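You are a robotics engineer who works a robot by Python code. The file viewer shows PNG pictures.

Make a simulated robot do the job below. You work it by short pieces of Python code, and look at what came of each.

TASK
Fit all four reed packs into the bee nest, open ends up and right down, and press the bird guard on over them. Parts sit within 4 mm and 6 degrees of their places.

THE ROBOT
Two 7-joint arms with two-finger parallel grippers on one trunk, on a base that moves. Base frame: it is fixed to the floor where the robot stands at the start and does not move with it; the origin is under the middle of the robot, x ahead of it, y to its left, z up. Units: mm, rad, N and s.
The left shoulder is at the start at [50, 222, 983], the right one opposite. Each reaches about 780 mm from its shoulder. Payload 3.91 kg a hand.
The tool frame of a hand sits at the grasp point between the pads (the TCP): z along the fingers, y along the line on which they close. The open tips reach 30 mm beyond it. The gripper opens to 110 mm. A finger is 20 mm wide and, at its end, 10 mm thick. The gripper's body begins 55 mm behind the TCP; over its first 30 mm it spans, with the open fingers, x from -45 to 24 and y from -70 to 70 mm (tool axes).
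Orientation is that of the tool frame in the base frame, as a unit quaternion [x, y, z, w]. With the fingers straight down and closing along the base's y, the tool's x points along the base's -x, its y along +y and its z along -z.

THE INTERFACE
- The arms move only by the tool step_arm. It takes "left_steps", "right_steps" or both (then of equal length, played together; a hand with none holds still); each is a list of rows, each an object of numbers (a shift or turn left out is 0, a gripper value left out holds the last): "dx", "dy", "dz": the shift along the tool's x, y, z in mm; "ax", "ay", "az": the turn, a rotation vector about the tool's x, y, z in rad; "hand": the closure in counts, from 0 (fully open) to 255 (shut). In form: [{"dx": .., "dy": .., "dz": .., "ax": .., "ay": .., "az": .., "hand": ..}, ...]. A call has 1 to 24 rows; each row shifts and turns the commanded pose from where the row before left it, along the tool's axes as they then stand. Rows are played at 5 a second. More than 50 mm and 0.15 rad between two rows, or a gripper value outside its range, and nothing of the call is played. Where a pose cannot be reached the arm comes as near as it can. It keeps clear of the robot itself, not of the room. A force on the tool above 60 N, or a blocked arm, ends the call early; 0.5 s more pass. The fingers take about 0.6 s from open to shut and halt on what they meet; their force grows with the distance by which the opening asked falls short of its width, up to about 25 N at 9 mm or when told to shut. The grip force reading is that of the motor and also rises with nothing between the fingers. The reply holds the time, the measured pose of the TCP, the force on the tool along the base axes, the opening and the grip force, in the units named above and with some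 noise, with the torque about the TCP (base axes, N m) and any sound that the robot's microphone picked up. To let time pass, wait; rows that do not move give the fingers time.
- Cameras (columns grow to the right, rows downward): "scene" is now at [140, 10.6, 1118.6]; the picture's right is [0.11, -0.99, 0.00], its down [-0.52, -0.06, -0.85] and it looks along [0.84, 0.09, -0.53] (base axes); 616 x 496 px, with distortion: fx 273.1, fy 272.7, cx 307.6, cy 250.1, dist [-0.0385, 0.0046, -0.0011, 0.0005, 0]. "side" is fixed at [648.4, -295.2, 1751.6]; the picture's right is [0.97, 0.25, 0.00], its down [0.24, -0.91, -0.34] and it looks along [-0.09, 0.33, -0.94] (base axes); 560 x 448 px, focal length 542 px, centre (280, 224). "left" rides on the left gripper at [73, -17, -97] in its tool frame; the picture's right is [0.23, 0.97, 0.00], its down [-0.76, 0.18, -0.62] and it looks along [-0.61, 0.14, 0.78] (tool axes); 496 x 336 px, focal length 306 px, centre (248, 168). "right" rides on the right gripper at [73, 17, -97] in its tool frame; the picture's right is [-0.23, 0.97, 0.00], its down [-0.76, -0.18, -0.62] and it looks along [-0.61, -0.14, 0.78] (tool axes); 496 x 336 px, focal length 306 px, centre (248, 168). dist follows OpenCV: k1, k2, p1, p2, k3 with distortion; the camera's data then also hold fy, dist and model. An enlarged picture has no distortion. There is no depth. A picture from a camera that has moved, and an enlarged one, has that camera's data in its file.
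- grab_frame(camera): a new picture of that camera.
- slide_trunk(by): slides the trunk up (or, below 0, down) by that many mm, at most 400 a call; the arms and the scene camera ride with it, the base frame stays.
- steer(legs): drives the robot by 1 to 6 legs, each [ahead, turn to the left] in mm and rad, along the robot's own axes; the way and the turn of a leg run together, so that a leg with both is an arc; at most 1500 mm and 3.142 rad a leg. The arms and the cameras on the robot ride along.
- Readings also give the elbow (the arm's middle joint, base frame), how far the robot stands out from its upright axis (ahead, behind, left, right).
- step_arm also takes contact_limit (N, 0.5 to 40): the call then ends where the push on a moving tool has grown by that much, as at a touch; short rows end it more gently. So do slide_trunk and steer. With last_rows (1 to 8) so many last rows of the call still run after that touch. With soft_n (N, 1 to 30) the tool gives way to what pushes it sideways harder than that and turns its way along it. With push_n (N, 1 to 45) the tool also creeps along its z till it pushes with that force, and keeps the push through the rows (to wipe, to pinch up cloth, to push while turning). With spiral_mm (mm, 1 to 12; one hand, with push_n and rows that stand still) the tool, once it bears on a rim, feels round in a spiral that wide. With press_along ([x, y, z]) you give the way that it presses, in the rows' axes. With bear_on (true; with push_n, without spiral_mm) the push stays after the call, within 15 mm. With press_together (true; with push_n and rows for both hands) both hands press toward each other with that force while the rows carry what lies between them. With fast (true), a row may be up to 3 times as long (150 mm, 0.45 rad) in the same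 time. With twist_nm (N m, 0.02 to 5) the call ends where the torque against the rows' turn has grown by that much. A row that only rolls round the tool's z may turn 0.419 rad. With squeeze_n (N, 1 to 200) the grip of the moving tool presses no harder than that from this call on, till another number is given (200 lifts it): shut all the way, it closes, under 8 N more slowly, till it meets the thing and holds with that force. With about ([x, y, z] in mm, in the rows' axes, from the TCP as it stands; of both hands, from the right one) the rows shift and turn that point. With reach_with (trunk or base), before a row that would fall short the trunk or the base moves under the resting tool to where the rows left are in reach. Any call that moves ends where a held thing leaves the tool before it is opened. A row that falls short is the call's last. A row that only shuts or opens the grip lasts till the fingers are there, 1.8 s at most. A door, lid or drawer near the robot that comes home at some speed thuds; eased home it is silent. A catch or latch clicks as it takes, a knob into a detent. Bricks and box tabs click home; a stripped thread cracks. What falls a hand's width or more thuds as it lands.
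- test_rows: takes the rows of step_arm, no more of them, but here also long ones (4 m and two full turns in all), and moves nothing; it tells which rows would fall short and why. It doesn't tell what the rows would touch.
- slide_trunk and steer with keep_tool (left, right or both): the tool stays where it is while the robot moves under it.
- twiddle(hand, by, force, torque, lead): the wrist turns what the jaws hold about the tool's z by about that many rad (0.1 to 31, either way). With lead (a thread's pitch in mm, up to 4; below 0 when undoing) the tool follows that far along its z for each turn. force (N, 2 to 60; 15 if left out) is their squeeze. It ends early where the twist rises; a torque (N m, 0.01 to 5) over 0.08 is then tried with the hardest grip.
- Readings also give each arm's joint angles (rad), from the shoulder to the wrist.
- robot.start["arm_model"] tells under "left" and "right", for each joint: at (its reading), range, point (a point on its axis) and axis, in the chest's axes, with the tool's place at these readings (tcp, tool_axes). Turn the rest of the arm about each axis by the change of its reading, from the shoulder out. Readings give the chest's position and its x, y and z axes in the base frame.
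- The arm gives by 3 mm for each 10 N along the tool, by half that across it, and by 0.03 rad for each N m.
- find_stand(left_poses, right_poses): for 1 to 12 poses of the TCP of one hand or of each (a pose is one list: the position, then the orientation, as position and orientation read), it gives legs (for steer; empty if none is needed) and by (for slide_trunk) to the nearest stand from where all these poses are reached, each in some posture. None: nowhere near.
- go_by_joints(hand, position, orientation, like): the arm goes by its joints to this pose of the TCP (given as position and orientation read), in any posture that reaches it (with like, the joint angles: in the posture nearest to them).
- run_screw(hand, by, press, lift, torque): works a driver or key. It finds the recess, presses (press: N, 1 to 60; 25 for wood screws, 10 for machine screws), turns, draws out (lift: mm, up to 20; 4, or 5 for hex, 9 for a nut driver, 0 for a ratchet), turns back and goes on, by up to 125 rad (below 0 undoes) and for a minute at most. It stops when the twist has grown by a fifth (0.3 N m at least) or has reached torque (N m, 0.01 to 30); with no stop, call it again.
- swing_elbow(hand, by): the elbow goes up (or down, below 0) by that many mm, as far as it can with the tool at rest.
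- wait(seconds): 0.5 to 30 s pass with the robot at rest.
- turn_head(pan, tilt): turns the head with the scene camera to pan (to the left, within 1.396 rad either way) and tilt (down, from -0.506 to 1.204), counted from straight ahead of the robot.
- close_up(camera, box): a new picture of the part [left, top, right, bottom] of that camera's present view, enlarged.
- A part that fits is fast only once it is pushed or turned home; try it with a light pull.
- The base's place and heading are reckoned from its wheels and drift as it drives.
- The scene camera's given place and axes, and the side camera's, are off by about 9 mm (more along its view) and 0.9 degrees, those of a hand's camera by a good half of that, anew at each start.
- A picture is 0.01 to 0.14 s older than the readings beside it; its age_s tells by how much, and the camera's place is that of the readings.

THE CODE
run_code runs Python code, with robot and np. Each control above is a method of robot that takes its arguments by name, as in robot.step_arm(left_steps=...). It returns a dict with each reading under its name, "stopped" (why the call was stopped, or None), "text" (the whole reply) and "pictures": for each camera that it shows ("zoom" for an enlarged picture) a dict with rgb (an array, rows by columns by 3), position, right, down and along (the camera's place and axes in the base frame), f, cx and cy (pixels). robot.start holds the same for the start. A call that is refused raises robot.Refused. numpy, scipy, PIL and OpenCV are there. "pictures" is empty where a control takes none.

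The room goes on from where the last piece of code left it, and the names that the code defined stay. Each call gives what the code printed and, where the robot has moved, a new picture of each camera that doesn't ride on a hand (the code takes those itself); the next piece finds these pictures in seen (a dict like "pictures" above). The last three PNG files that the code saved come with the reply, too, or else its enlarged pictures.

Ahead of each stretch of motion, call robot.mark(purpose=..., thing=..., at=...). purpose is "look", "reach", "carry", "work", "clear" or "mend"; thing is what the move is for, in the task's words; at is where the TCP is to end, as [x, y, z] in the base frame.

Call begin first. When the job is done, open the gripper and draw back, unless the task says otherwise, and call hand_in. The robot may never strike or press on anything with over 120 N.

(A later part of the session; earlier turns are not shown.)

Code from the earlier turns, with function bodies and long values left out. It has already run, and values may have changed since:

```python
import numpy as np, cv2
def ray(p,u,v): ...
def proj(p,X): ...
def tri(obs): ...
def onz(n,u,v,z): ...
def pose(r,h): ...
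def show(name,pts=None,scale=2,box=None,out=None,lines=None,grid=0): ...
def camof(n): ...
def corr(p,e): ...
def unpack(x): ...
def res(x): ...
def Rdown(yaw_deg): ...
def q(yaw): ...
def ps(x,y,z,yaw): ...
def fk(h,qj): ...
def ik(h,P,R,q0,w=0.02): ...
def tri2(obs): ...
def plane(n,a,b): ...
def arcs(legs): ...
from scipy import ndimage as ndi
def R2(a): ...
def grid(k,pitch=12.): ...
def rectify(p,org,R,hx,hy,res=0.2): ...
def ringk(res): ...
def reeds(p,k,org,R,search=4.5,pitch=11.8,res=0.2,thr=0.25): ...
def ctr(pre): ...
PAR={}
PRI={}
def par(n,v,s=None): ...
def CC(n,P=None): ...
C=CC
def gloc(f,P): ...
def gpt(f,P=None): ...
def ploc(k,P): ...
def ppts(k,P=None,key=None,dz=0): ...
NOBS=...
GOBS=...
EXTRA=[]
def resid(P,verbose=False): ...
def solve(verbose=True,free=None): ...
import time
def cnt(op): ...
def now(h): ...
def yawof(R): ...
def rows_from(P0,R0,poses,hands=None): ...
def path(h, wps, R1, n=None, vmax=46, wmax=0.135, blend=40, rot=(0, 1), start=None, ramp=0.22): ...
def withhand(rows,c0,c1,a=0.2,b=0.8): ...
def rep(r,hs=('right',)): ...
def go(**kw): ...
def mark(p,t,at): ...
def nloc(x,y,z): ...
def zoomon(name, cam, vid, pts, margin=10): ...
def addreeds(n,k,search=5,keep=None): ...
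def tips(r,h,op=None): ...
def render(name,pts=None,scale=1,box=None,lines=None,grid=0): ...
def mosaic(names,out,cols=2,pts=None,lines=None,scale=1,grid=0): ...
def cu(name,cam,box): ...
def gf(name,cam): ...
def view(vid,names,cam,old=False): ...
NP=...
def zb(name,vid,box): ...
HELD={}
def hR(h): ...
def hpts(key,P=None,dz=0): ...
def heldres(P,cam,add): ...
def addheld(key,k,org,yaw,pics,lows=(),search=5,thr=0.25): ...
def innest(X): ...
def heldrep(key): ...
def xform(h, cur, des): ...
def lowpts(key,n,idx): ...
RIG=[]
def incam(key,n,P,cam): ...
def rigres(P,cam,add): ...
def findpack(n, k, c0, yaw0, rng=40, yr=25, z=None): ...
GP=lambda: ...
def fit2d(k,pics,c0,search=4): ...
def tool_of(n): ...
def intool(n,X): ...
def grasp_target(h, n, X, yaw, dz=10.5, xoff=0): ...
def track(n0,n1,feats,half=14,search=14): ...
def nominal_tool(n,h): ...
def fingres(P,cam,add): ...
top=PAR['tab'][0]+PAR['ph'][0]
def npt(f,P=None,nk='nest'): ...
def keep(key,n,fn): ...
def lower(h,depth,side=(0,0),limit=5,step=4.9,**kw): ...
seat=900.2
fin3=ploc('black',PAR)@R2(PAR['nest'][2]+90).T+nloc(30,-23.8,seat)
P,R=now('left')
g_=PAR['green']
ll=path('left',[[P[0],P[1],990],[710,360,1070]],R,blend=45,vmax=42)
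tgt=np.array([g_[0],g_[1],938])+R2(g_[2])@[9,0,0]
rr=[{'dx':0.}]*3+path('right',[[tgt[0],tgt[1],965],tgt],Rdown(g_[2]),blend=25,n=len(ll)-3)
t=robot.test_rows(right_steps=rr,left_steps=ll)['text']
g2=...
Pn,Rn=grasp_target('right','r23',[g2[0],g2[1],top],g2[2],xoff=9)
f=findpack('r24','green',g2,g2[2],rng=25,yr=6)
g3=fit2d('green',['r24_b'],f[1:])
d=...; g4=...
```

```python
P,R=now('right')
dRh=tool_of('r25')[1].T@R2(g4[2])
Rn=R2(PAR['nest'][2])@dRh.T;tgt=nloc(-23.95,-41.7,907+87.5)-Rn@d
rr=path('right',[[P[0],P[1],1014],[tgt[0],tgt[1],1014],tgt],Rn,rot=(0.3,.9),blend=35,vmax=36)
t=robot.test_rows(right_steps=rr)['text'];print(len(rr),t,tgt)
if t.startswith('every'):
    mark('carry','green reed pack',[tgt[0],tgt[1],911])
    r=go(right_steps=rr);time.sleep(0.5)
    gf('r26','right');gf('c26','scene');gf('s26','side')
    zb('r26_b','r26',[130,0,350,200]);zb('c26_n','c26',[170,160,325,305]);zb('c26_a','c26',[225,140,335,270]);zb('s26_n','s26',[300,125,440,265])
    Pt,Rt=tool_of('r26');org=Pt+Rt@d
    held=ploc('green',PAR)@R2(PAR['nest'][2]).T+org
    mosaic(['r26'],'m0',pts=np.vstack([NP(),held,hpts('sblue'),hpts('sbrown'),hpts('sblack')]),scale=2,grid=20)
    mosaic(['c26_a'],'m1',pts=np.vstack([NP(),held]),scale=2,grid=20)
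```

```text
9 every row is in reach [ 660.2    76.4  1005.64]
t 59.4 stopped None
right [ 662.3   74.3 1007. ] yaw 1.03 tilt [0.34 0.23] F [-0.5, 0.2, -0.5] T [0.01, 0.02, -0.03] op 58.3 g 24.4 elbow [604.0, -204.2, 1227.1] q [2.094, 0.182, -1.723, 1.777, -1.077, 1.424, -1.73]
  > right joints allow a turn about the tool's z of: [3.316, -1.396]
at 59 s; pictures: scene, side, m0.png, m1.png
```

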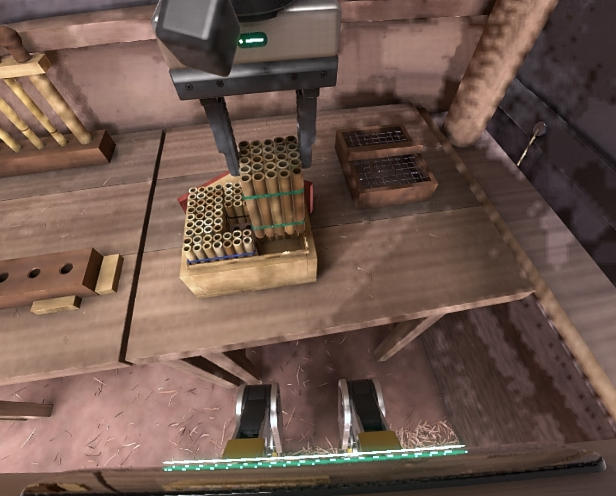

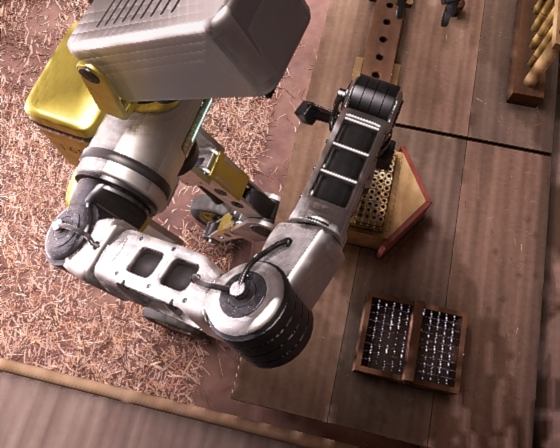

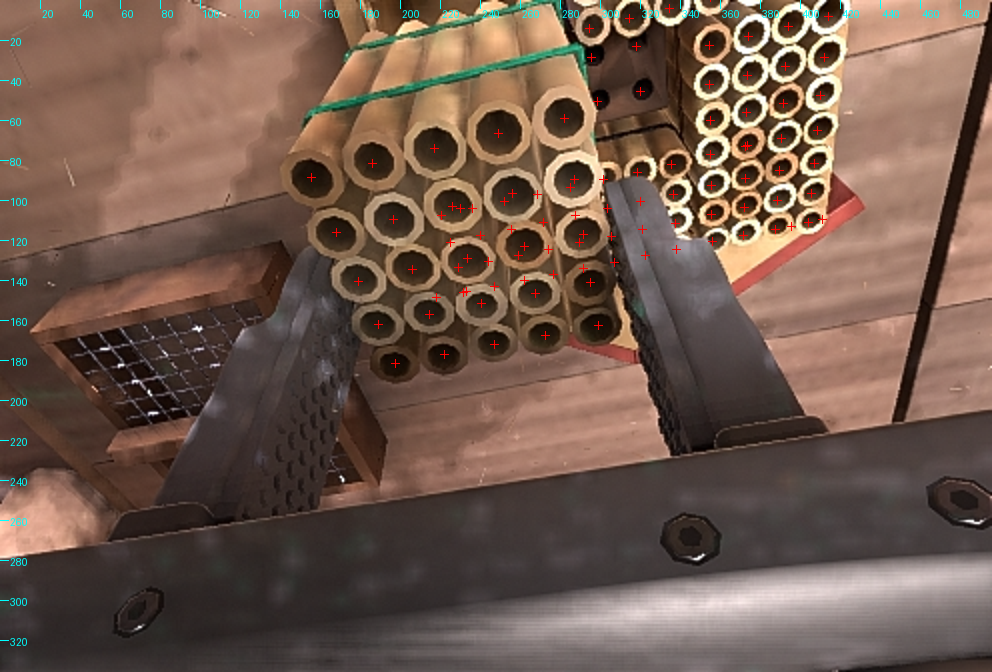

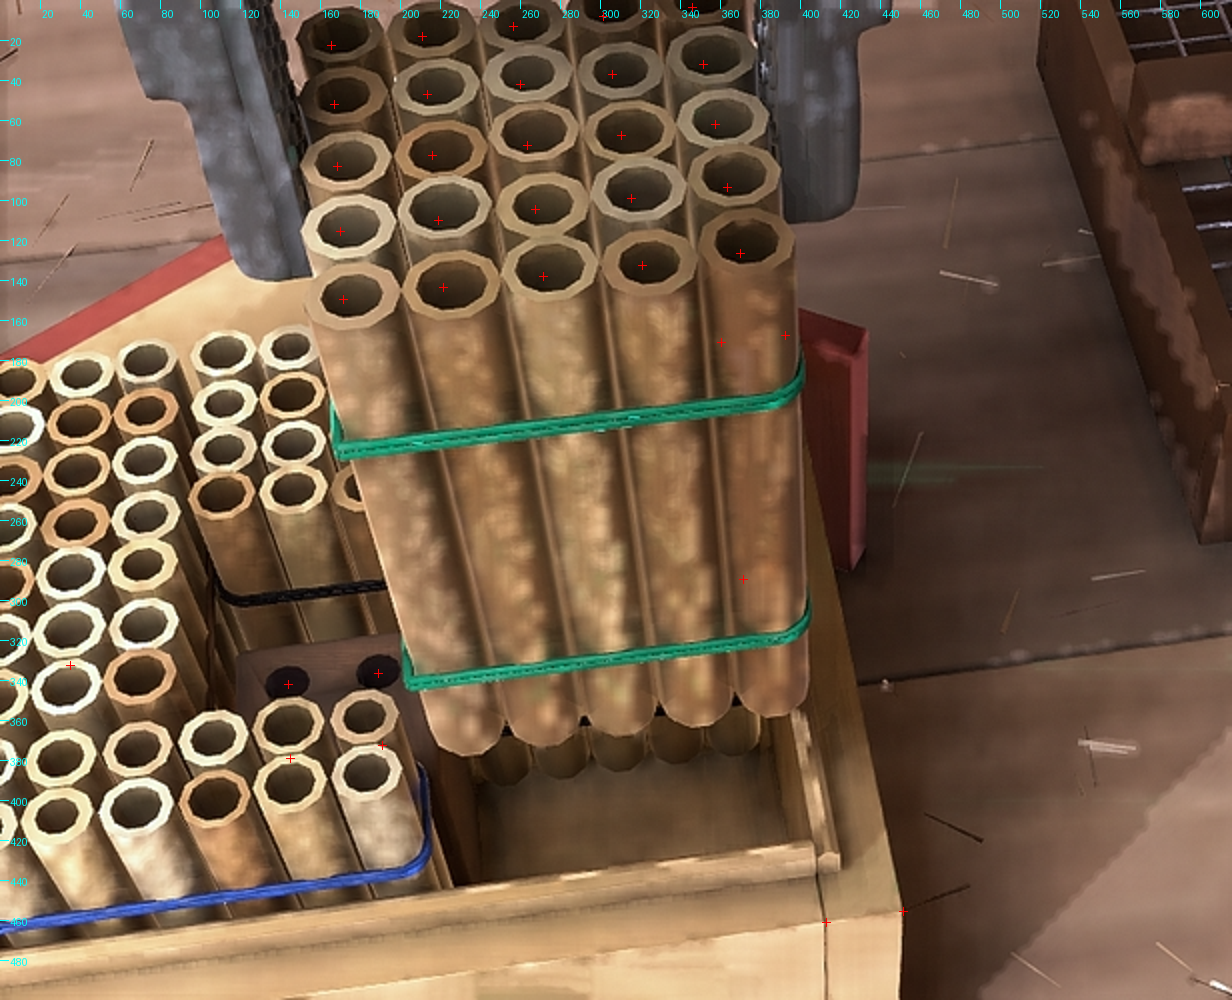

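```python
zb('r26_a','r26',[280,0,440,135]);zb('c26_t','c26',[220,120,330,250])
def addview(key,n,fn=None,thr=0.25,search=4):
    h=PAR[key];o=reeds(C(n),HELD[key][0],h[:3].copy(),R2(h[3]),search=search,thr=thr)
    if fn: o=o[[bool(fn(t,u,v)) for t,u,v in o]]
    print(key,n,len(o))
    if len(o): HELD[key][1].append((n,o))
addview('sbrown','r26_a');addview('sbrown','c26_n');addview('sblue','c26_n')
track('c13_n','c26_n',{f:p for f,p in NOBS['c13_n'].items() if f not in('floor.FR','top.FR','apex.')})
lows=[('c26_a',4-i,u/2,v/2) for i,(u,v) in enumerate([(467,756),(543,746),(620,736),(696,726),(772,716)])]
addheld('h26','green',org,PAR['nest'][2],['r26_b','c26_t'],lows,thr=0.15)
addheld('h25','green',[g4[0],g4[1],top],g4[2],['r25_b']);PRI['h25']=(PAR['h25'].copy(),np.array([5,5,.7,2,.5,.5]))
a={int(t):(u,v) for t,u,v in HELD['h25'][1][0][1]};print('slip px',np.median([np.array([u,v])-a[int(t)] for t,u,v in HELD['h26'][1][0][1] if int(t) in a],0))
RIG.append((('h25','r25'),('h26','r26')))
s=solve(free=['h25','h26','Vr25','Vr26','Vc26'],verbose=True);heldrep('h26');print(PAR['Vr26'])
heldres(PAR,C,lambda tag,e,s:print(tag,np.mean(e,0),np.abs(e).max().round(1)) if tag[0] in('h26',) or '26' in tag[1] else 0)
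mosaic(['r26_a','c26_t'],'m0',pts=np.vstack([NP(),hpts('h26'),hpts('sbrown'),hpts('sblack'),hpts('sblue'),lowpts('h26','c26_t',range(5))]))
```

```text
sbrown r26_a 25
sbrown c26_n 28
sblue c26_n 14
c26_n {'top.NL': [-0.3, -0.5], 'seam.NL': [0.0, -0.8], 'top.NR': [-0.2, -0.8], 'seam.NR': [-0.5, -0.8], 'hole.FL': [-0.5, -2.3], 'hole.FR': [-0.8, -1.7], 'bot.NR': [-0.6, -1.8], 'bot.NL': [2.0, -0.8]}
r26_b 25
c26_t 25
r25_b 25
slip px [0.12 0.12]
h25 [654.61 -66.48 890.15  -9.46  -0.17  -0.19] +- [0.65 0.63 0.5  0.24 0.25 0.23]
h26 [652.22  74.25 995.     0.87  -0.26  -0.26] +- [0.34 0.17 0.4  0.23 0.24 0.21]
top [-23.69 -44.06 995.  ] bottom [-23.3  -44.47 907.51] yaw rel -0.22715560908994703 tilt [-0.26 -0.26]
[-0.88  0.49  0.04 -0.   -0.    0.  ]
('sblue', 'c26_n') [-0.05  0.05] 1.3
('sbrown', 'r26_a') [0.06 0.08] 1.4
('sbrown', 'c26_n') [ 0.08 -0.03] 1.6
('h26', 'r26_b') [-0.32 -0.09] 5.5
('h26', 'c26_t') [-0.08  0.09] 4.4
('h26', 'lows') [-0.04 -0.18] 0.3
at 59 s; pictures: m0.png
```

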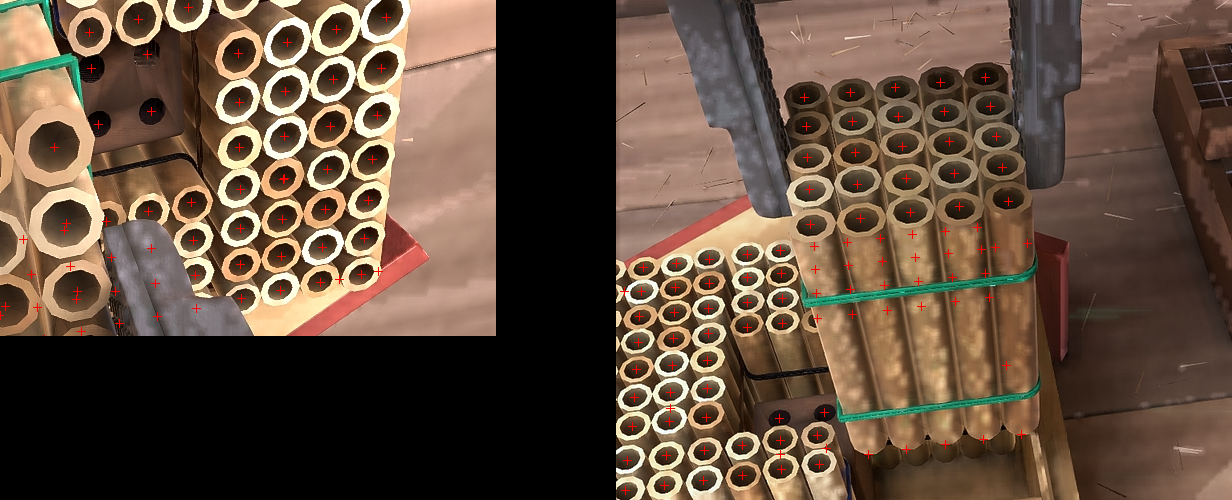

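```python
cur=PAR['h26'].copy()
des=np.array([*nloc(-24.5,-41.8,880+87.5),PAR['nest'][2],0,0])
Pn,Rn=xform('right',cur,des);P,R=now('right');print(Pn-P)
poses=[(P+(Pn-P)*[f,f,g],Rn) for f,g in[(.8,.05),(1,.15),(1,.32),(1,.49),(1,.66),(1,.83),(1,1)]]
r=go(right_steps=rows_from(P,R,poses),contact_limit=5);time.sleep(0.5)
def lookgreen(i,guess):
    R_,C_='r%d'%i,'c%d'%i
    gf(R_,'right');gf(C_,'scene')
    zb(R_+'_b',R_,[130,0,350,200]);zb(R_+'_a',R_,[285,0,460,165]);zb(C_+'_n',C_,[170,160,325,305]);zb(C_+'_t',C_,[220,145,330,275])
    addview('sbrown',R_+'_a');addview('sbrown',C_+'_n');addview('sblue',C_+'_n')
    track('c13_n',C_+'_n',{f:p for f,p in NOBS['c13_n'].items() if f not in('floor.FR','top.FR','apex.','hole.FR')})
    k='h%d'%i;addheld(k,'green',guess,PAR['nest'][2],[R_+'_b',C_+'_t'],thr=0.15);RIG.append((('h26','r26'),(k,R_)))
    solve(free=[k,'V'+R_,'V'+C_],verbose=False);heldrep(k)
    mosaic([R_+'_a',C_+'_t'],'m0',pts=np.vstack([NP(),hpts(k),hpts('sbrown'),hpts('sblue'),lowpts(k,C_+'_t',range(5))]))
lookgreen(27,des[:3])
```

```text
[ -0.79   2.23 -27.55]
t 61.3 stopped None
right [661.2  77.5 977. ] yaw 1.49 tilt [-0.23  0.34] F [-0.6, 0.1, -0.7] T [0.02, 0.0, -0.02] op 58.3 g 24.5 elbow [607.5, -202.8, 1217.4] q [2.059, 0.164, -1.773, 1.796, -1.114, 1.361, -1.723]
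  > right joints allow a turn about the tool's z of: [3.665, -1.396]
sbrown r27_a 28
sbrown c27_n 28
sblue c27_n 14
  lost c27_n seam.NR 0.79
c27_n {'top.NL': [-0.0, -0.5], 'seam.NL': [0.1, -0.9], 'top.NR': [-0.2, -0.7], 'hole.FL': [-0.2, -2.5], 'bot.NR': [-0.7, -1.8], 'bot.NL': [1.6, -0.7]}
r27_b 25
c27_t 25
top [-23.25 -41.5  965.7 ] bottom [-23.66 -41.74 878.2 ] yaw rel 0.2927923466534115 tilt [-0.17  0.27]
at 61 s; pictures: scene, side, m0.png
```

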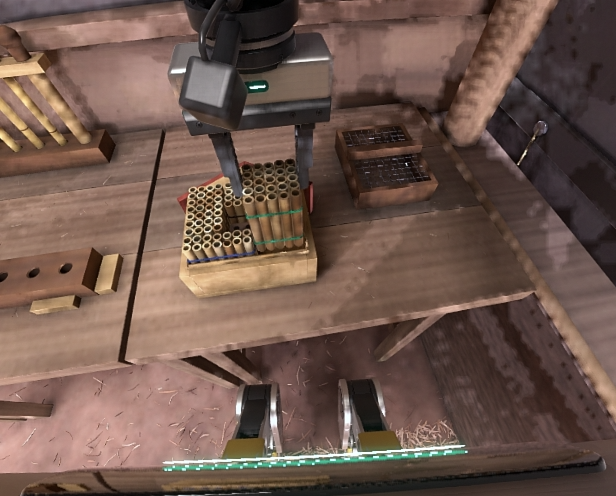

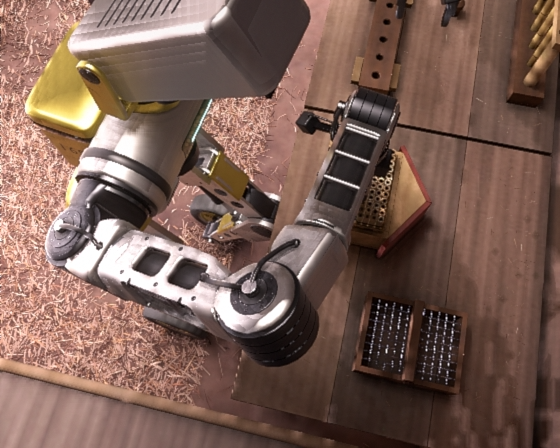

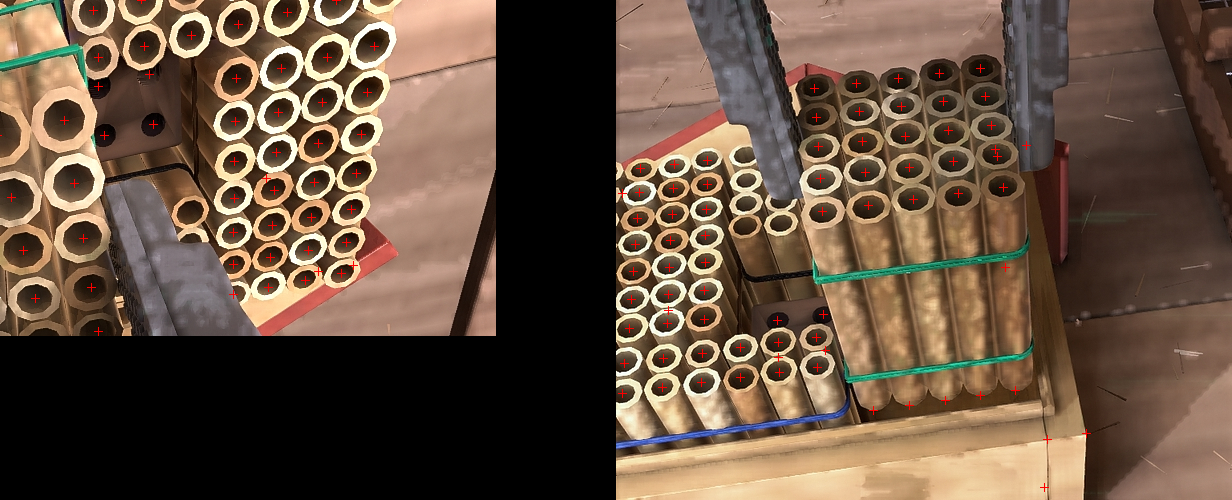

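```python
r=lower('right',68.5,side=(-0.4,0));time.sleep(0.5)
gf('r28','right');gf('c28','scene');zb('c28_n','c28',[170,160,325,305])
fin4=ploc('green',PAR)@R2(PAR['nest'][2]).T+nloc(-23.9,-41.7,seat)
mosaic(['r28','c28_n'],'m0',pts=np.vstack([NP(),fin4]))
```

```text
t 64.9 stopped stopped in row 14 (right hand): the force on the tool changed by as much as was asked; the commanded pose now lies on the row's line, as far along as the tool got
right [662.2  77.9 912.2] yaw 1.49 tilt [-0.23  0.34] F [0.2, -0.7, 0.4] T [0.02, -0.01, -0.01] op 58.3 g 24.6 elbow [625.9, -195.5, 1189.8] q [1.962, 0.134, -1.881, 1.84, -1.243, 1.234, -1.669]
  > right joints allow a turn about the tool's z of: [4.363, -1.396]
  > stopped in row 14 (right hand): the force on the tool changed by as much as was asked; the commanded pose now lies on the row's line, as far along as the tool got
at 65 s; pictures: scene, side, m0.png
```

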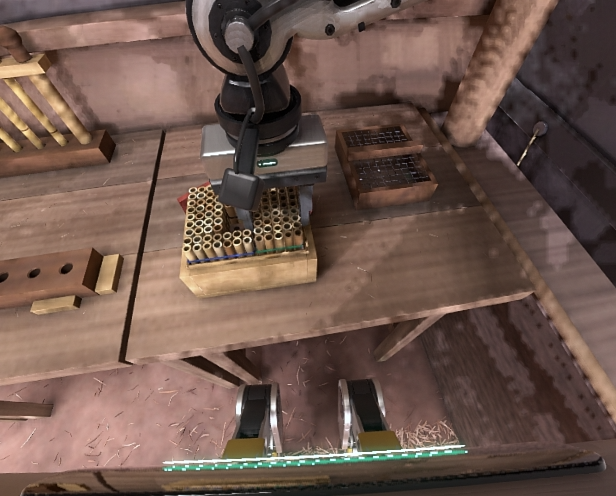

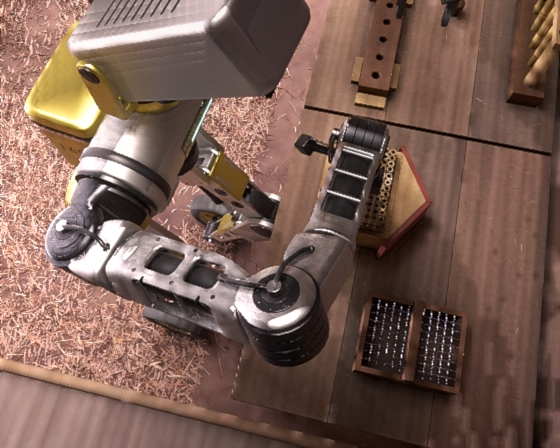

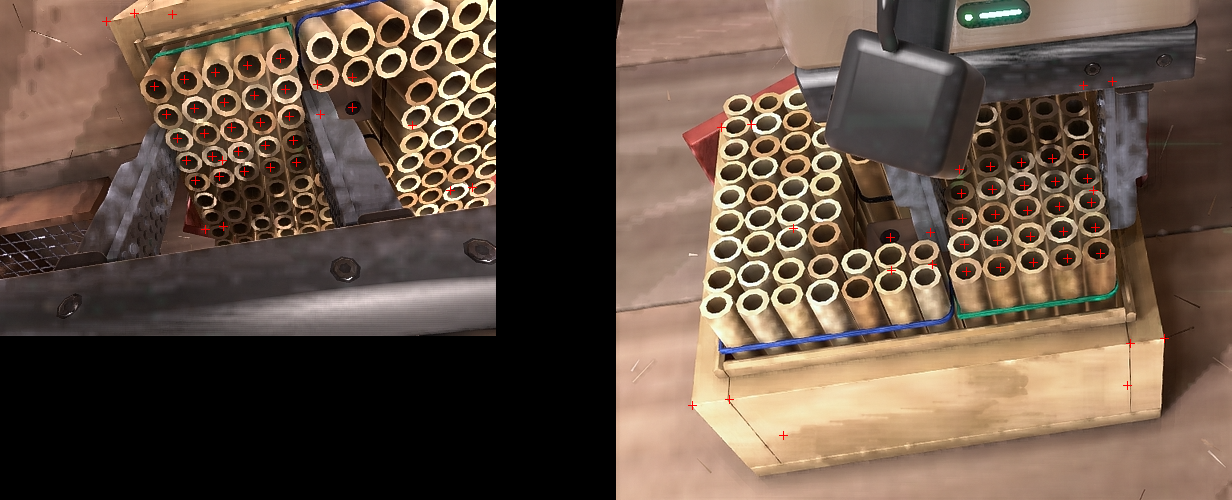

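```python
P,R=now('right');G=PAR['guard']
mark('clear','green reed pack',P+[0,0,55])
r=go(right_steps=[{'hand':cnt(70)}])
P,R=now('right');tgt=[G[0],G[1],925]
rr=withhand(path('right',[[P[0],P[1],972],[G[0],G[1],965],tgt],Rdown(G[2]-90),rot=(0.16,.95),blend=35,wmax=0.142),cnt(70),cnt(42),0.4,0.85)
t=robot.test_rows(right_steps=rr)['text'];print(len(rr),t)
if t.startswith('every'):
    mark('reach','bird guard',[G[0],G[1],877])
    r=go(right_steps=rr);time.sleep(0.5)
    gf('r29','right');gf('c29','scene');zb('c29_n','c29',[170,160,325,305]);gf('s29','side');zb('s29_n','s29',[300,125,440,265]);zb('c29_g','c29',[325,110,445,215])
    GP=lambda:np.array([gpt(k+'.'+c) for k in('top','bar','in') for c in('NL','NR','FL','FR')])
    mosaic(['r29'],'m0',pts=GP(),scale=2,grid=20)
    mosaic(['s29_n','c29_n','c29_g'],'m1',pts=np.vstack([NP(),GP()]))
```

```text
t 65.4 stopped None
right [662.5  78.8 912.1] yaw 1.49 tilt [-0.23  0.34] F [0.6, -0.8, -0.1] T [0.02, 0.0, 0.02] op 70.2 g 0.0 elbow [622.8, -194.0, 1192.1] q [1.962, 0.133, -1.88, 1.836, -1.243, 1.236, -1.669]
  > right joints allow a turn about the tool's z of: [4.363, -1.396]
17 every row is in reach
t 69.4 stopped None
right [ 818.8 -122.1  924.4] yaw -88.70 tilt [0.32 0.  ] F [-0.1, -0.5, 0.1] T [0.0, 0.03, 0.02] op 42.3 g 0.1 elbow [592.2, -286.5, 1185.6] q [1.993, 0.459, -2.136, 1.419, -1.129, 1.286, -0.892]
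  > right joints allow a turn about the tool's z of: [4.014, -2.094]
at 69 s; pictures: scene, side, m0.png, m1.png
```

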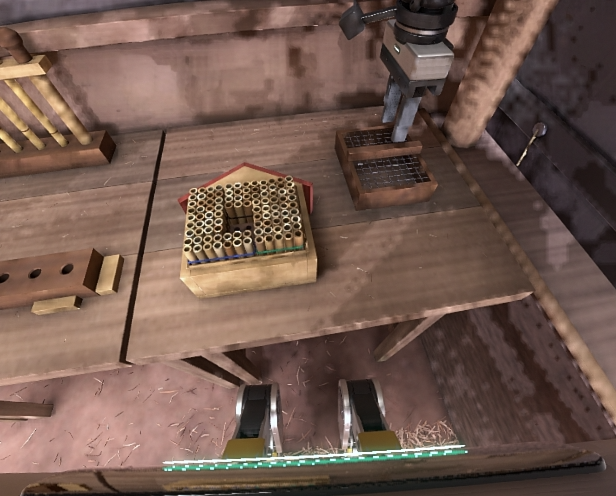

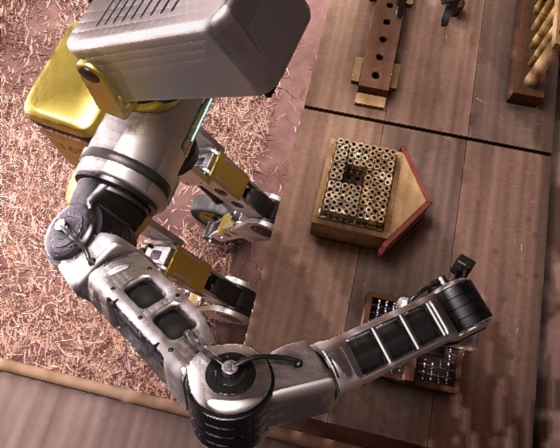

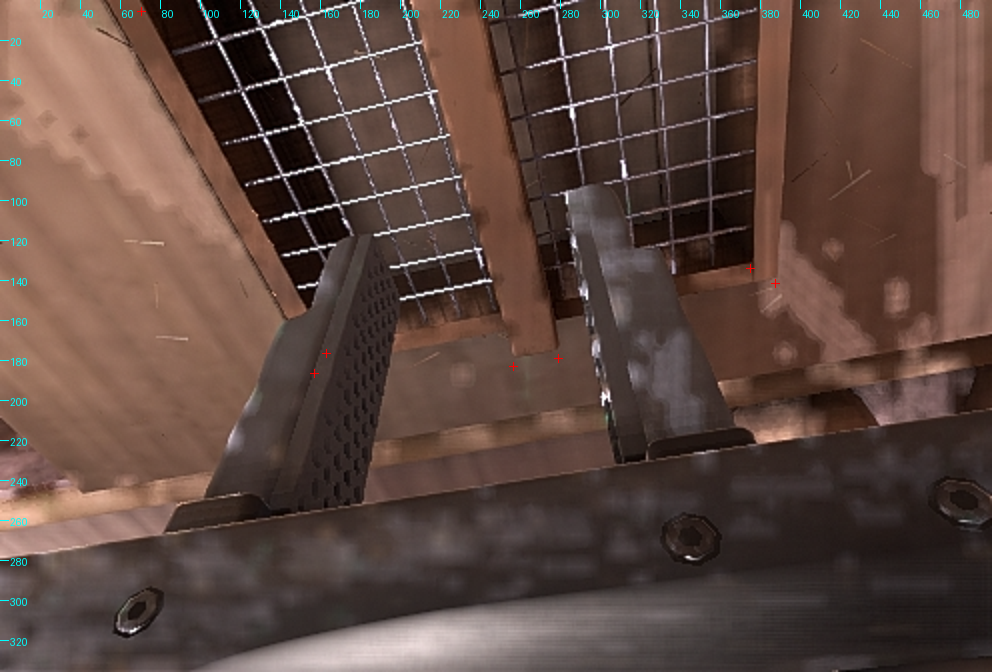

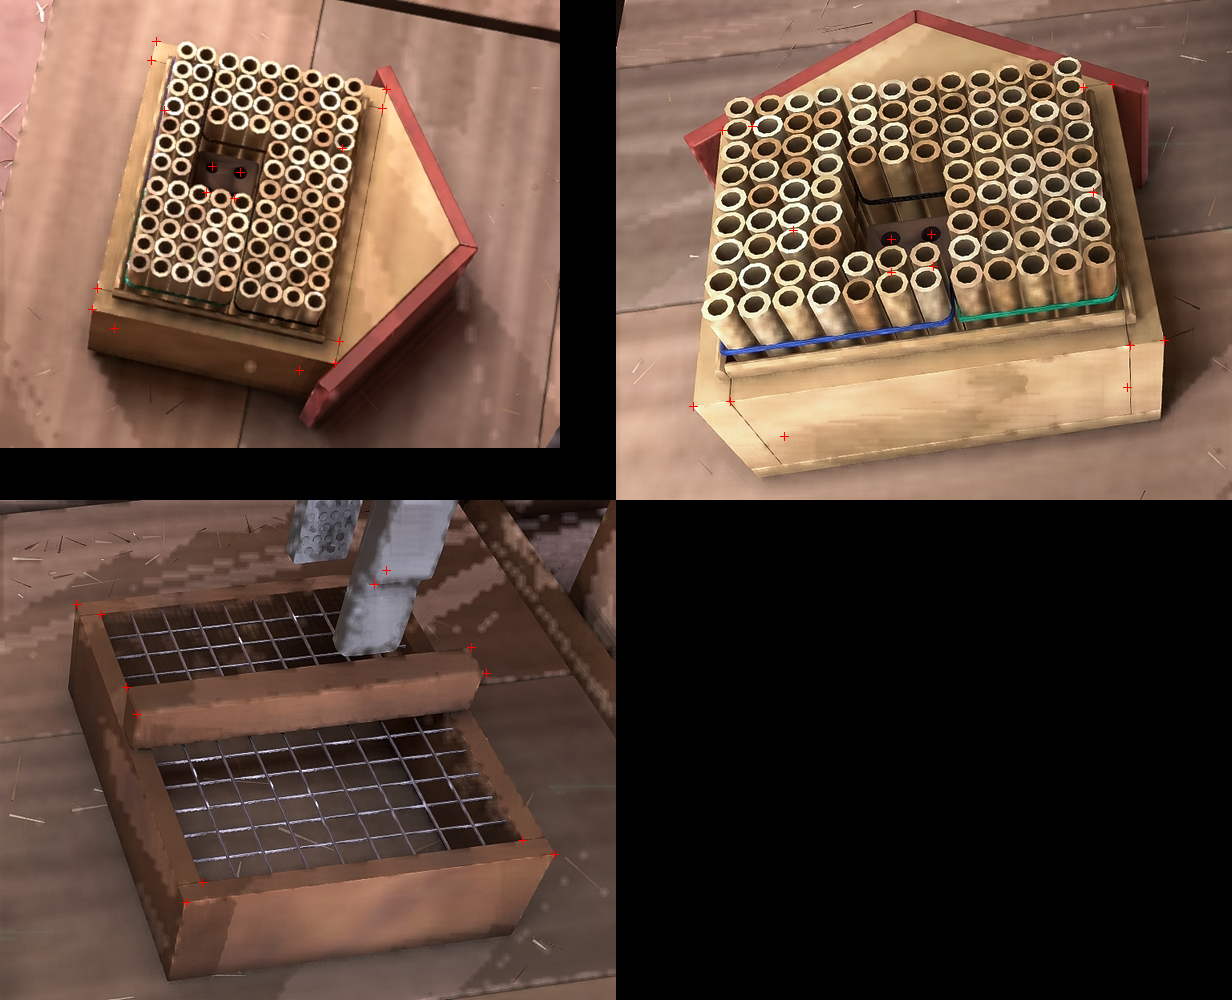

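```python
zb('r29_a','r29',[50,0,290,185]);zb('r29_b','r29',[230,0,420,185]);zb('c29_g1','c29',[345,165,445,215]);zb('c29_g2','c29',[330,120,400,180])
mosaic(['r29_a','r29_b'],'m0',pts=GP(),scale=1.5,grid=20)
mosaic(['c29_g1'],'m1',pts=GP(),scale=2,grid=20)
zb('c29_l1','c29',[175,245,225,298]);zb('c29_l2','c29',[280,235,325,285])
mosaic(['c29_l1','c29_l2'],'m2',pts=NP(),grid=20)
```

```text
at 69 s; pictures: m0.png, m1.png, m2.png
```

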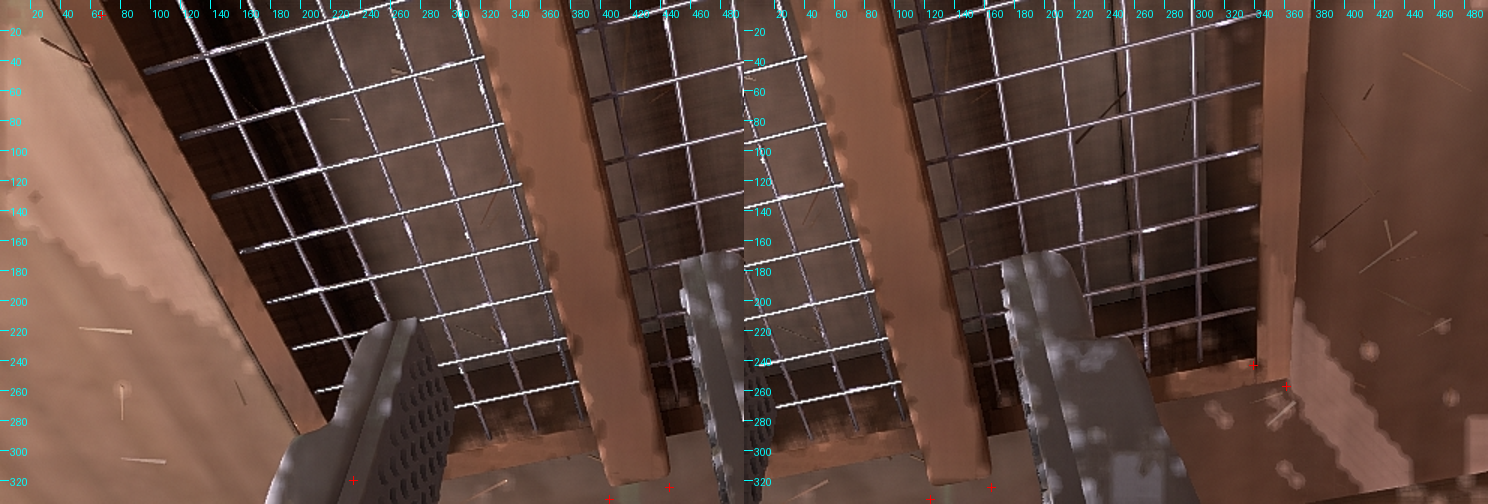

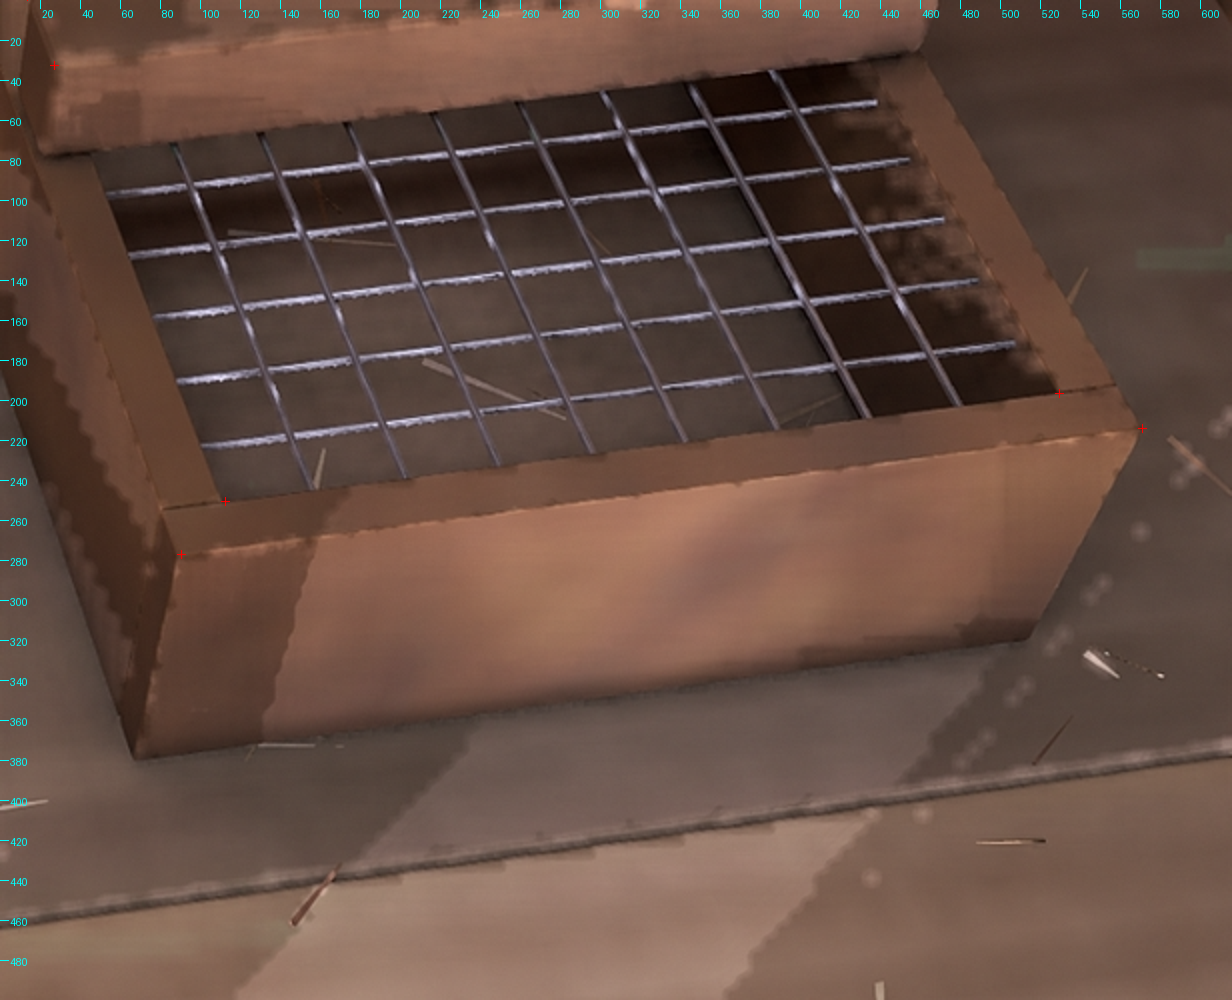

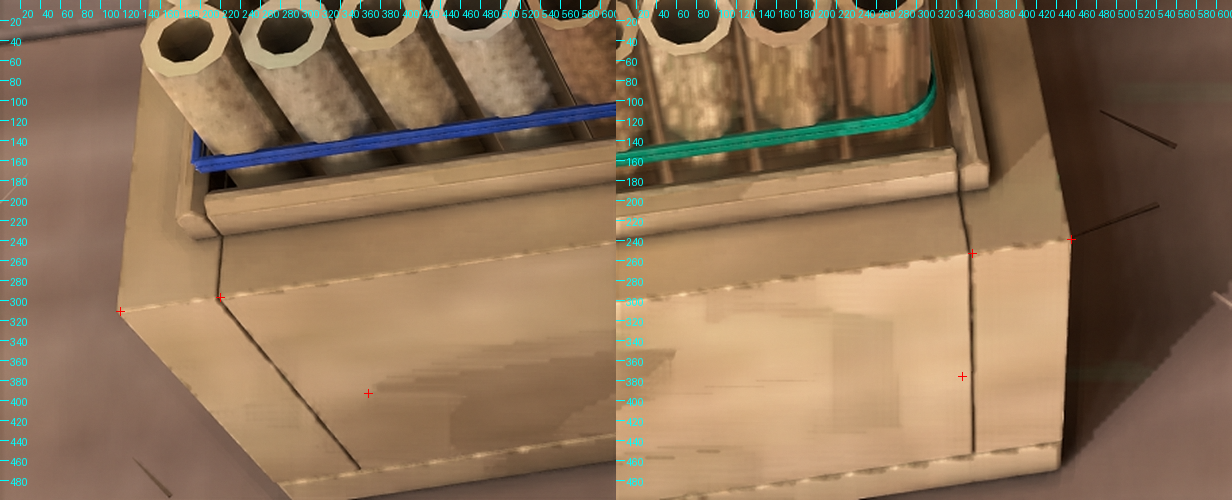

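```python
par('mesh',[12.78,13.03,39.5],[.3,.3,2.])
MI=[(i,j) for i in range(-5,6) if i!=0 for j in np.arange(-3.5,4)]
def mloc(P):
    a,b_,z=P['mesh'];return np.array([[i*a,j*b_,z] for i,j in MI])
def crossings(n,org,R,search=4,res=0.2,thr=0.06):
    L=mloc(PAR);im,ok,xs,ys=rectify(C(n),org+R@[0,0,L[0,2]],R,85,66,res)
    g=np.log(im.astype(np.float32).mean(2)+20);g=g+0.7*(np.log(im[...,2].astype(np.float32)+20)-np.log(im[...,0].astype(np.float32)+20))
    def ridge(ax):
        s=ndi.gaussian_filter(g,0.3/res);k=int(1.4/res);return np.clip(s-np.maximum(np.roll(s,k,ax),np.roll(s,-k,ax)),0,.5)
    V=ndi.uniform_filter1d(ridge(1),int(10/res),0);H=ndi.uniform_filter1d(ridge(0),int(10/res),1);ok=ndi.minimum_filter(ok,size=int(10/res))
    Sx=np.sqrt(np.clip(V*H,0,None))*ok
    ix=np.round((L[:,0]-xs[0])/res).astype(int);iy=np.round((L[:,1]-ys[0])/res).astype(int);m=int(search/res)
    T=sum(Sx[j-m:j+m+1,i-m:i+m+1] for i,j in zip(ix,iy));dj,di=np.unravel_index(T.argmax(),T.shape);di-=m;dj-=m
    out=[];m=int(1.4/res)
    for t,(i,j) in enumerate(zip(ix+di,iy+dj)):
        W=Sx[j-m:j+m+1,i-m:i+m+1];b_,a=np.unravel_index(W.argmax(),W.shape)
        if W.max()<thr or min(a,b_)==0 or max(a,b_)==2*m: continue
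        w=np.clip(W-W.max()*.6,0,None);yy,xx=np.mgrid[-m:m+1,-m:m+1]
        loc=np.array([xs[i]+(w*xx).sum()/w.sum()*res,ys[j]+(w*yy).sum()/w.sum()*res,L[0,2]]);out.append((t,*proj(C(n),org+R@loc)))
    print(n,'crossings',len(out),'shift',di*res,dj*res);return np.array(out).reshape(-1,3)
GM={}  # key -> list of (picture, obs); key 'guard' is the guard on the table
GC={}  # key -> {picture:{feature:(u,v)}}
def gpose(key,P):
    if key=='guard': return np.array([*P['guard'][:2],P['tab'][0]]),R2(P['guard'][2])
    return P[key][:3],hR(P[key])
def guardres(P,cam,add):
    L=mloc(P)
    for key,lst in GM.items():
        o_,R_=gpose(key,P)
        for n,o in lst:
            c=cam(n);X=L[o[:,0].astype(int)]@R_.T+o_
            add((key,n),proj(c,X)-o[:,1:],max(0.5,0.2*c['f']/np.linalg.norm(X[0]-c['position']))*np.sqrt(max(1,len(o)/10)))
    for key,dd in GC.items():
        o_,R_=gpose(key,P)
        for n,d_ in dd.items(): add((key,n,'c'),proj(cam(n),np.array([gloc(f,P) for f in d_])@R_.T+o_)-np.array(list(d_.values())),1.2)
EXTRA[:]=[heldres,rigres,fingres,guardres]
o_,R_=gpose('guard',PAR)
GM['guard']=[(n,crossings(n,o_,R_)) for n in('r29_a','r29_b','c29_g1','c29_g2','c1_guard','s_guard','r1_guard')]
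GM['guard']=[(n,o) for n,o in GM['guard'] if len(o)>3]
for n in GOBS: GOBS[n]={f:p for f,p in GOBS[n].items() if not f.startswith('bar')}
GC['guard']={'c29_g1':{'top.NL':(90,277.5),'top.NR':(571,214.5),'in.NL':(111,250),'in.NR':(528,195.5),'bot.NL':(67,380),'bot.NR':(515,319)},'r29_b':{'in.FR':(341.5,238.5),'top.FR':(363.5,252.5)}}
track('c13_n','c29_n',{f:p for f,p in NOBS['c13_n'].items() if f not in('floor.FR',)})
NOBS['c29_l1']={'top.NL':(120,312),'seam.NL':(218.5,299)};NOBS['c29_l2']={'top.NR':(455.5,238.5),'seam.NR':(354,253)}
addheld('sgreen','green',nloc(-23.9,-41.7,900.2),PAR['nest'][2],['c29_n','s29_n']);PRI['sgreen']=(PAR['sgreen'].copy(),np.array([5,5,3,2,.1,.1]))
for k_ in('sblue','sbrown','sblack'): addview(k_,'c29_n');addview(k_,'s29_n')
PRI['gdim']=(PAR['gdim'].copy(),np.array([2,2,2,.1,.1,2]))
s=solve(free=['guard','gdim','mesh','Vr29','Vc29','sgreen','sblue','sbrown','sblack','Vr1'])
for k_ in('sblue','sbrown','sblack','sgreen'): heldrep(k_)
guardres(PAR,C,lambda tag,e,s:print(tag,np.mean(e,0),np.abs(e).max().round(1)));print(PAR['Vr29'])
def glines(key,P=None):
    P=P or PAR;o_,R_=gpose(key,P);return [np.array([gloc(k_+'.'+c,P) for c in('NL','NR','FR','FL','NL')])@R_.T+o_ for k_ in('top','in','bot')]
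def gmesh(key): o_,R_=gpose(key,PAR);return mloc(PAR)@R_.T+o_
mosaic(['r29_a','r29_b','c29_g1','c29_g2'],'m0',pts=gmesh('guard'),lines=glines('guard')[:2])
```

```text
r29_a crossings 43 shift 1.6 2.4000000000000004
r29_b crossings 36 shift 0.6000000000000001 2.4000000000000004
c29_g1 crossings 40 shift -1.0 0.2
c29_g2 crossings 41 shift -0.8 0.2
c1_guard crossings 64 shift -1.4000000000000001 0.2
s_guard crossings 80 shift 0.0 -0.4
r1_guard crossings 72 shift -0.6000000000000001 0.2
  lost c29_n seam.NR 0.78
  lost c29_n apex. 0.36
c29_n {'top.NL': [-0.1, -0.1], 'seam.NL': [-0.1, -0.7], 'top.NR': [-0.3, 0.1], 'top.FR': [-0.2, -0.7], 'hole.FL': [-0.3, -2.1], 'hole.FR': [-1.0, -1.5], 'bot.NR': [-0.7, -1.6], 'bot.NL': [2.7, -0.7]}
c29_n 25
s29_n 25
sblue c29_n 14
sblue s29_n 14
sbrown c29_n 28
sbrown s29_n 28
sblack c29_n 32
sblack s29_n 32
guard [ 820.39 -121.72    1.6 ] +- [0.07 0.05 0.04]
gdim [85.01 67.3  40.83  7.68 58.44  8.61] +- [0.2  0.17 0.23 0.1  0.1  0.25]
mesh [12.8  13.09 38.45] +- [0.01 0.01 0.09]
sgreen [651.75  76.97 900.35   1.29  -0.01  -0.01] +- [0.13 0.12 0.27 0.25 0.1  0.1 ]
sblue [631.86 149.02 900.26   1.2   -0.03   0.  ] +- [0.08 0.07 0.15 0.14 0.1  0.1 ]
sbrown [685.58 167.14 900.13  91.28  -0.02   0.09] +- [0.09 0.07 0.14 0.1  0.1  0.12]
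sblack [705.29  95.68 900.13  91.21  -0.06  -0.  ] +- [0.1  0.08 0.16 0.15 0.11 0.1 ]
top [-42.63  31.09 900.26] bottom [-42.63  31.05 812.77] yaw rel 0.10778568470223959 tilt [-0.03  0.  ]
top [ 11.43  48.18 900.13] bottom [ 11.29  48.14 812.63] yaw rel 90.1847993427873 tilt [-0.02  0.09]
top [ 29.77 -23.65 900.13] bottom [ 29.78 -23.74 812.63] yaw rel 90.11264718622465 tilt [-0.06 -0.  ]
top [-24.12 -41.33 900.35] bottom [-24.1  -41.35 812.85] yaw rel 0.1959303599700124 tilt [-0.01 -0.01]
('guard', 'r29_a') [-0.25  0.1 ] 2.9
('guard', 'r29_b') [ 0.11 -0.09] 1.8
('guard', 'c29_g1') [-0.07 -0.24] 0.7
('guard', 'c29_g2') [-0.17  0.28] 1.2
('guard', 'c1_guard') [-0.42 -0.24] 0.8
('guard', 's_guard') [-0.45  0.3 ] 1.9
('guard', 'r1_guard') [-0.09 -0.  ] 0.4
('guard', 'c29_g1', 'c') [ 1.83 -0.35] 2.5
('guard', 'r29_b', 'c') [-1.    0.03] 1.4
[-0.32  2.45  0.18  0.   -0.   -0.  ]
at 69 s; pictures: m0.png
```

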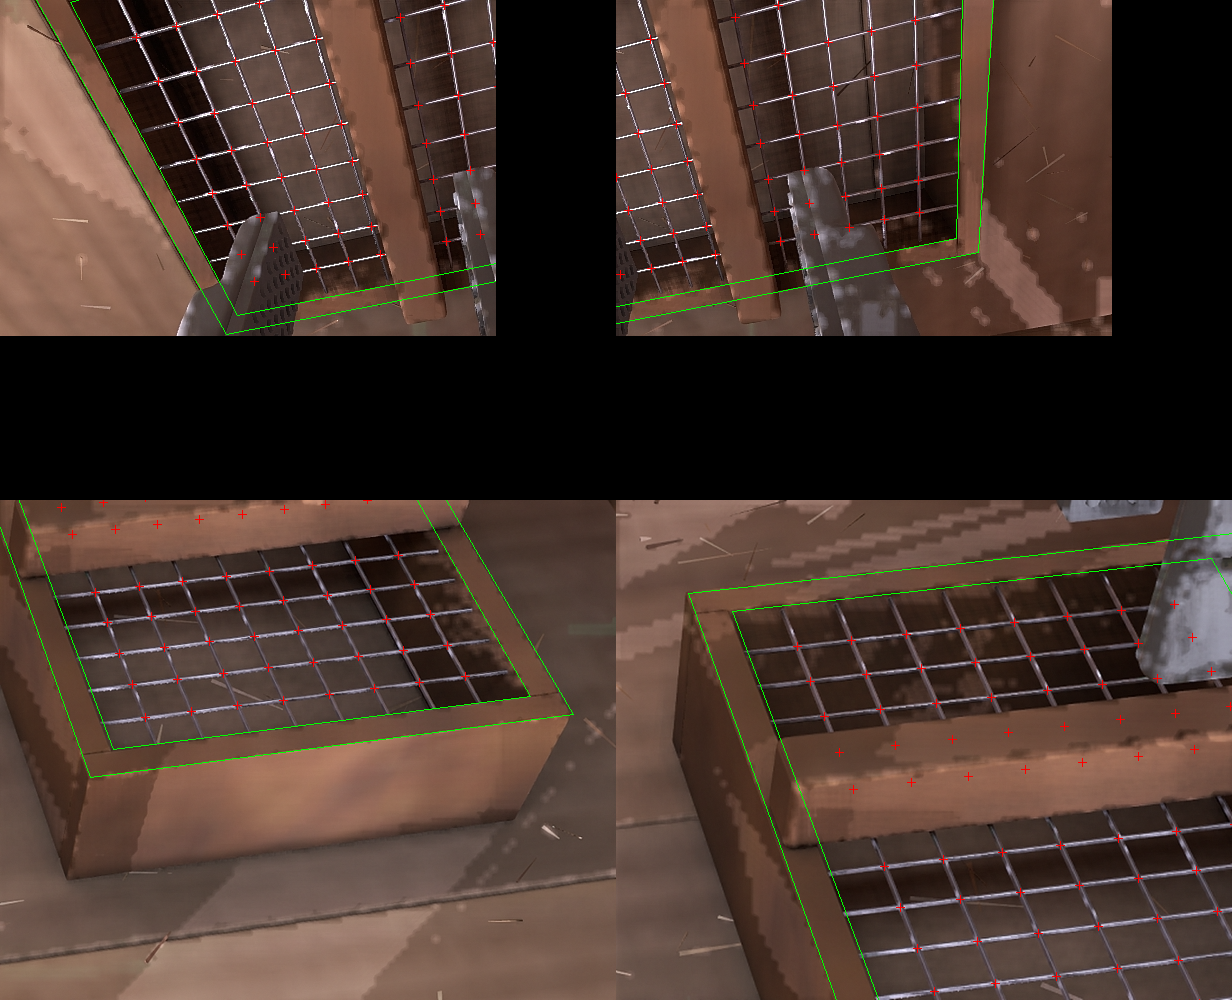

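```python
G=PAR['guard'];tab=PAR['tab'][0]
Pn,Rn=grasp_target('right','r29',[G[0],G[1],tab+58.4],G[2]-90,dz=15);print(Pn)
mark('reach','bird guard',Pn)
r=go(right_steps=path('right',[Pn],Rn,vmax=14));time.sleep(0.5)
gf('r30','right');zb('r30_a','r30',[20,0,290,200]);zb('r30_b','r30',[220,0,480,200])
o_,R_=gpose('guard',PAR)
for n in('r30_a','r30_b'): GM['guard'].append((n,crossings(n,o_,R_)))
solve(free=['Vr30'],verbose=False);print(PAR['Vr30'])
d=intool('r30',[G[0],G[1],tab+58.4]);print(d,yawof(tool_of('r30')[1])+90-G[2])
mosaic(['r30_a','r30_b'],'m0',pts=gmesh('guard'),lines=glines('guard')[:2])
if abs(d[1])<2.5 and abs(d[0])<3 and d[2]<18:
    r=go(right_steps=[{'hand':255}]);time.sleep(0.5)
    gf('r31','right');zb('r31_a','r31',[20,0,290,200]);zb('r31_b','r31',[220,0,480,200])
    mosaic(['r31_a','r31_b'],'m1')
```

```text
[ 822.38 -120.31  875.93]
t 70.8 stopped None
right [ 821.2 -121.2  877.1] yaw -88.22 tilt [-0.08  0.08] F [-0.4, 0.8, -0.8] T [-0.02, 0.0, 0.01] op 42.3 g 0.0 elbow [605.2, -286.0, 1159.7] q [1.895, 0.438, -2.155, 1.393, -1.175, 1.213, -0.895]
  > right joints allow a turn about the tool's z of: [4.014, -2.094]
r30_a crossings 41 shift 1.0 0.0
r30_b crossings 31 shift 1.0 0.0
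[-0.69  0.55  0.03  0.   -0.    0.  ]
[ 0.3   0.42 15.9 ] 0.17928825472604615
t 71.4 stopped None
right [ 821.2 -120.8  877.5] yaw -88.22 tilt [-0.    0.16] F [-0.4, 0.2, 0.0] T [-0.02, 0.06, 0.03] op 15.2 g 24.8 elbow [605.2, -286.0, 1159.7] q [1.897, 0.438, -2.154, 1.395, -1.175, 1.213, -0.895]
  > right joints allow a turn about the tool's z of: [4.014, -2.094]
at 71 s; pictures: scene, side, m0.png, m1.png
```

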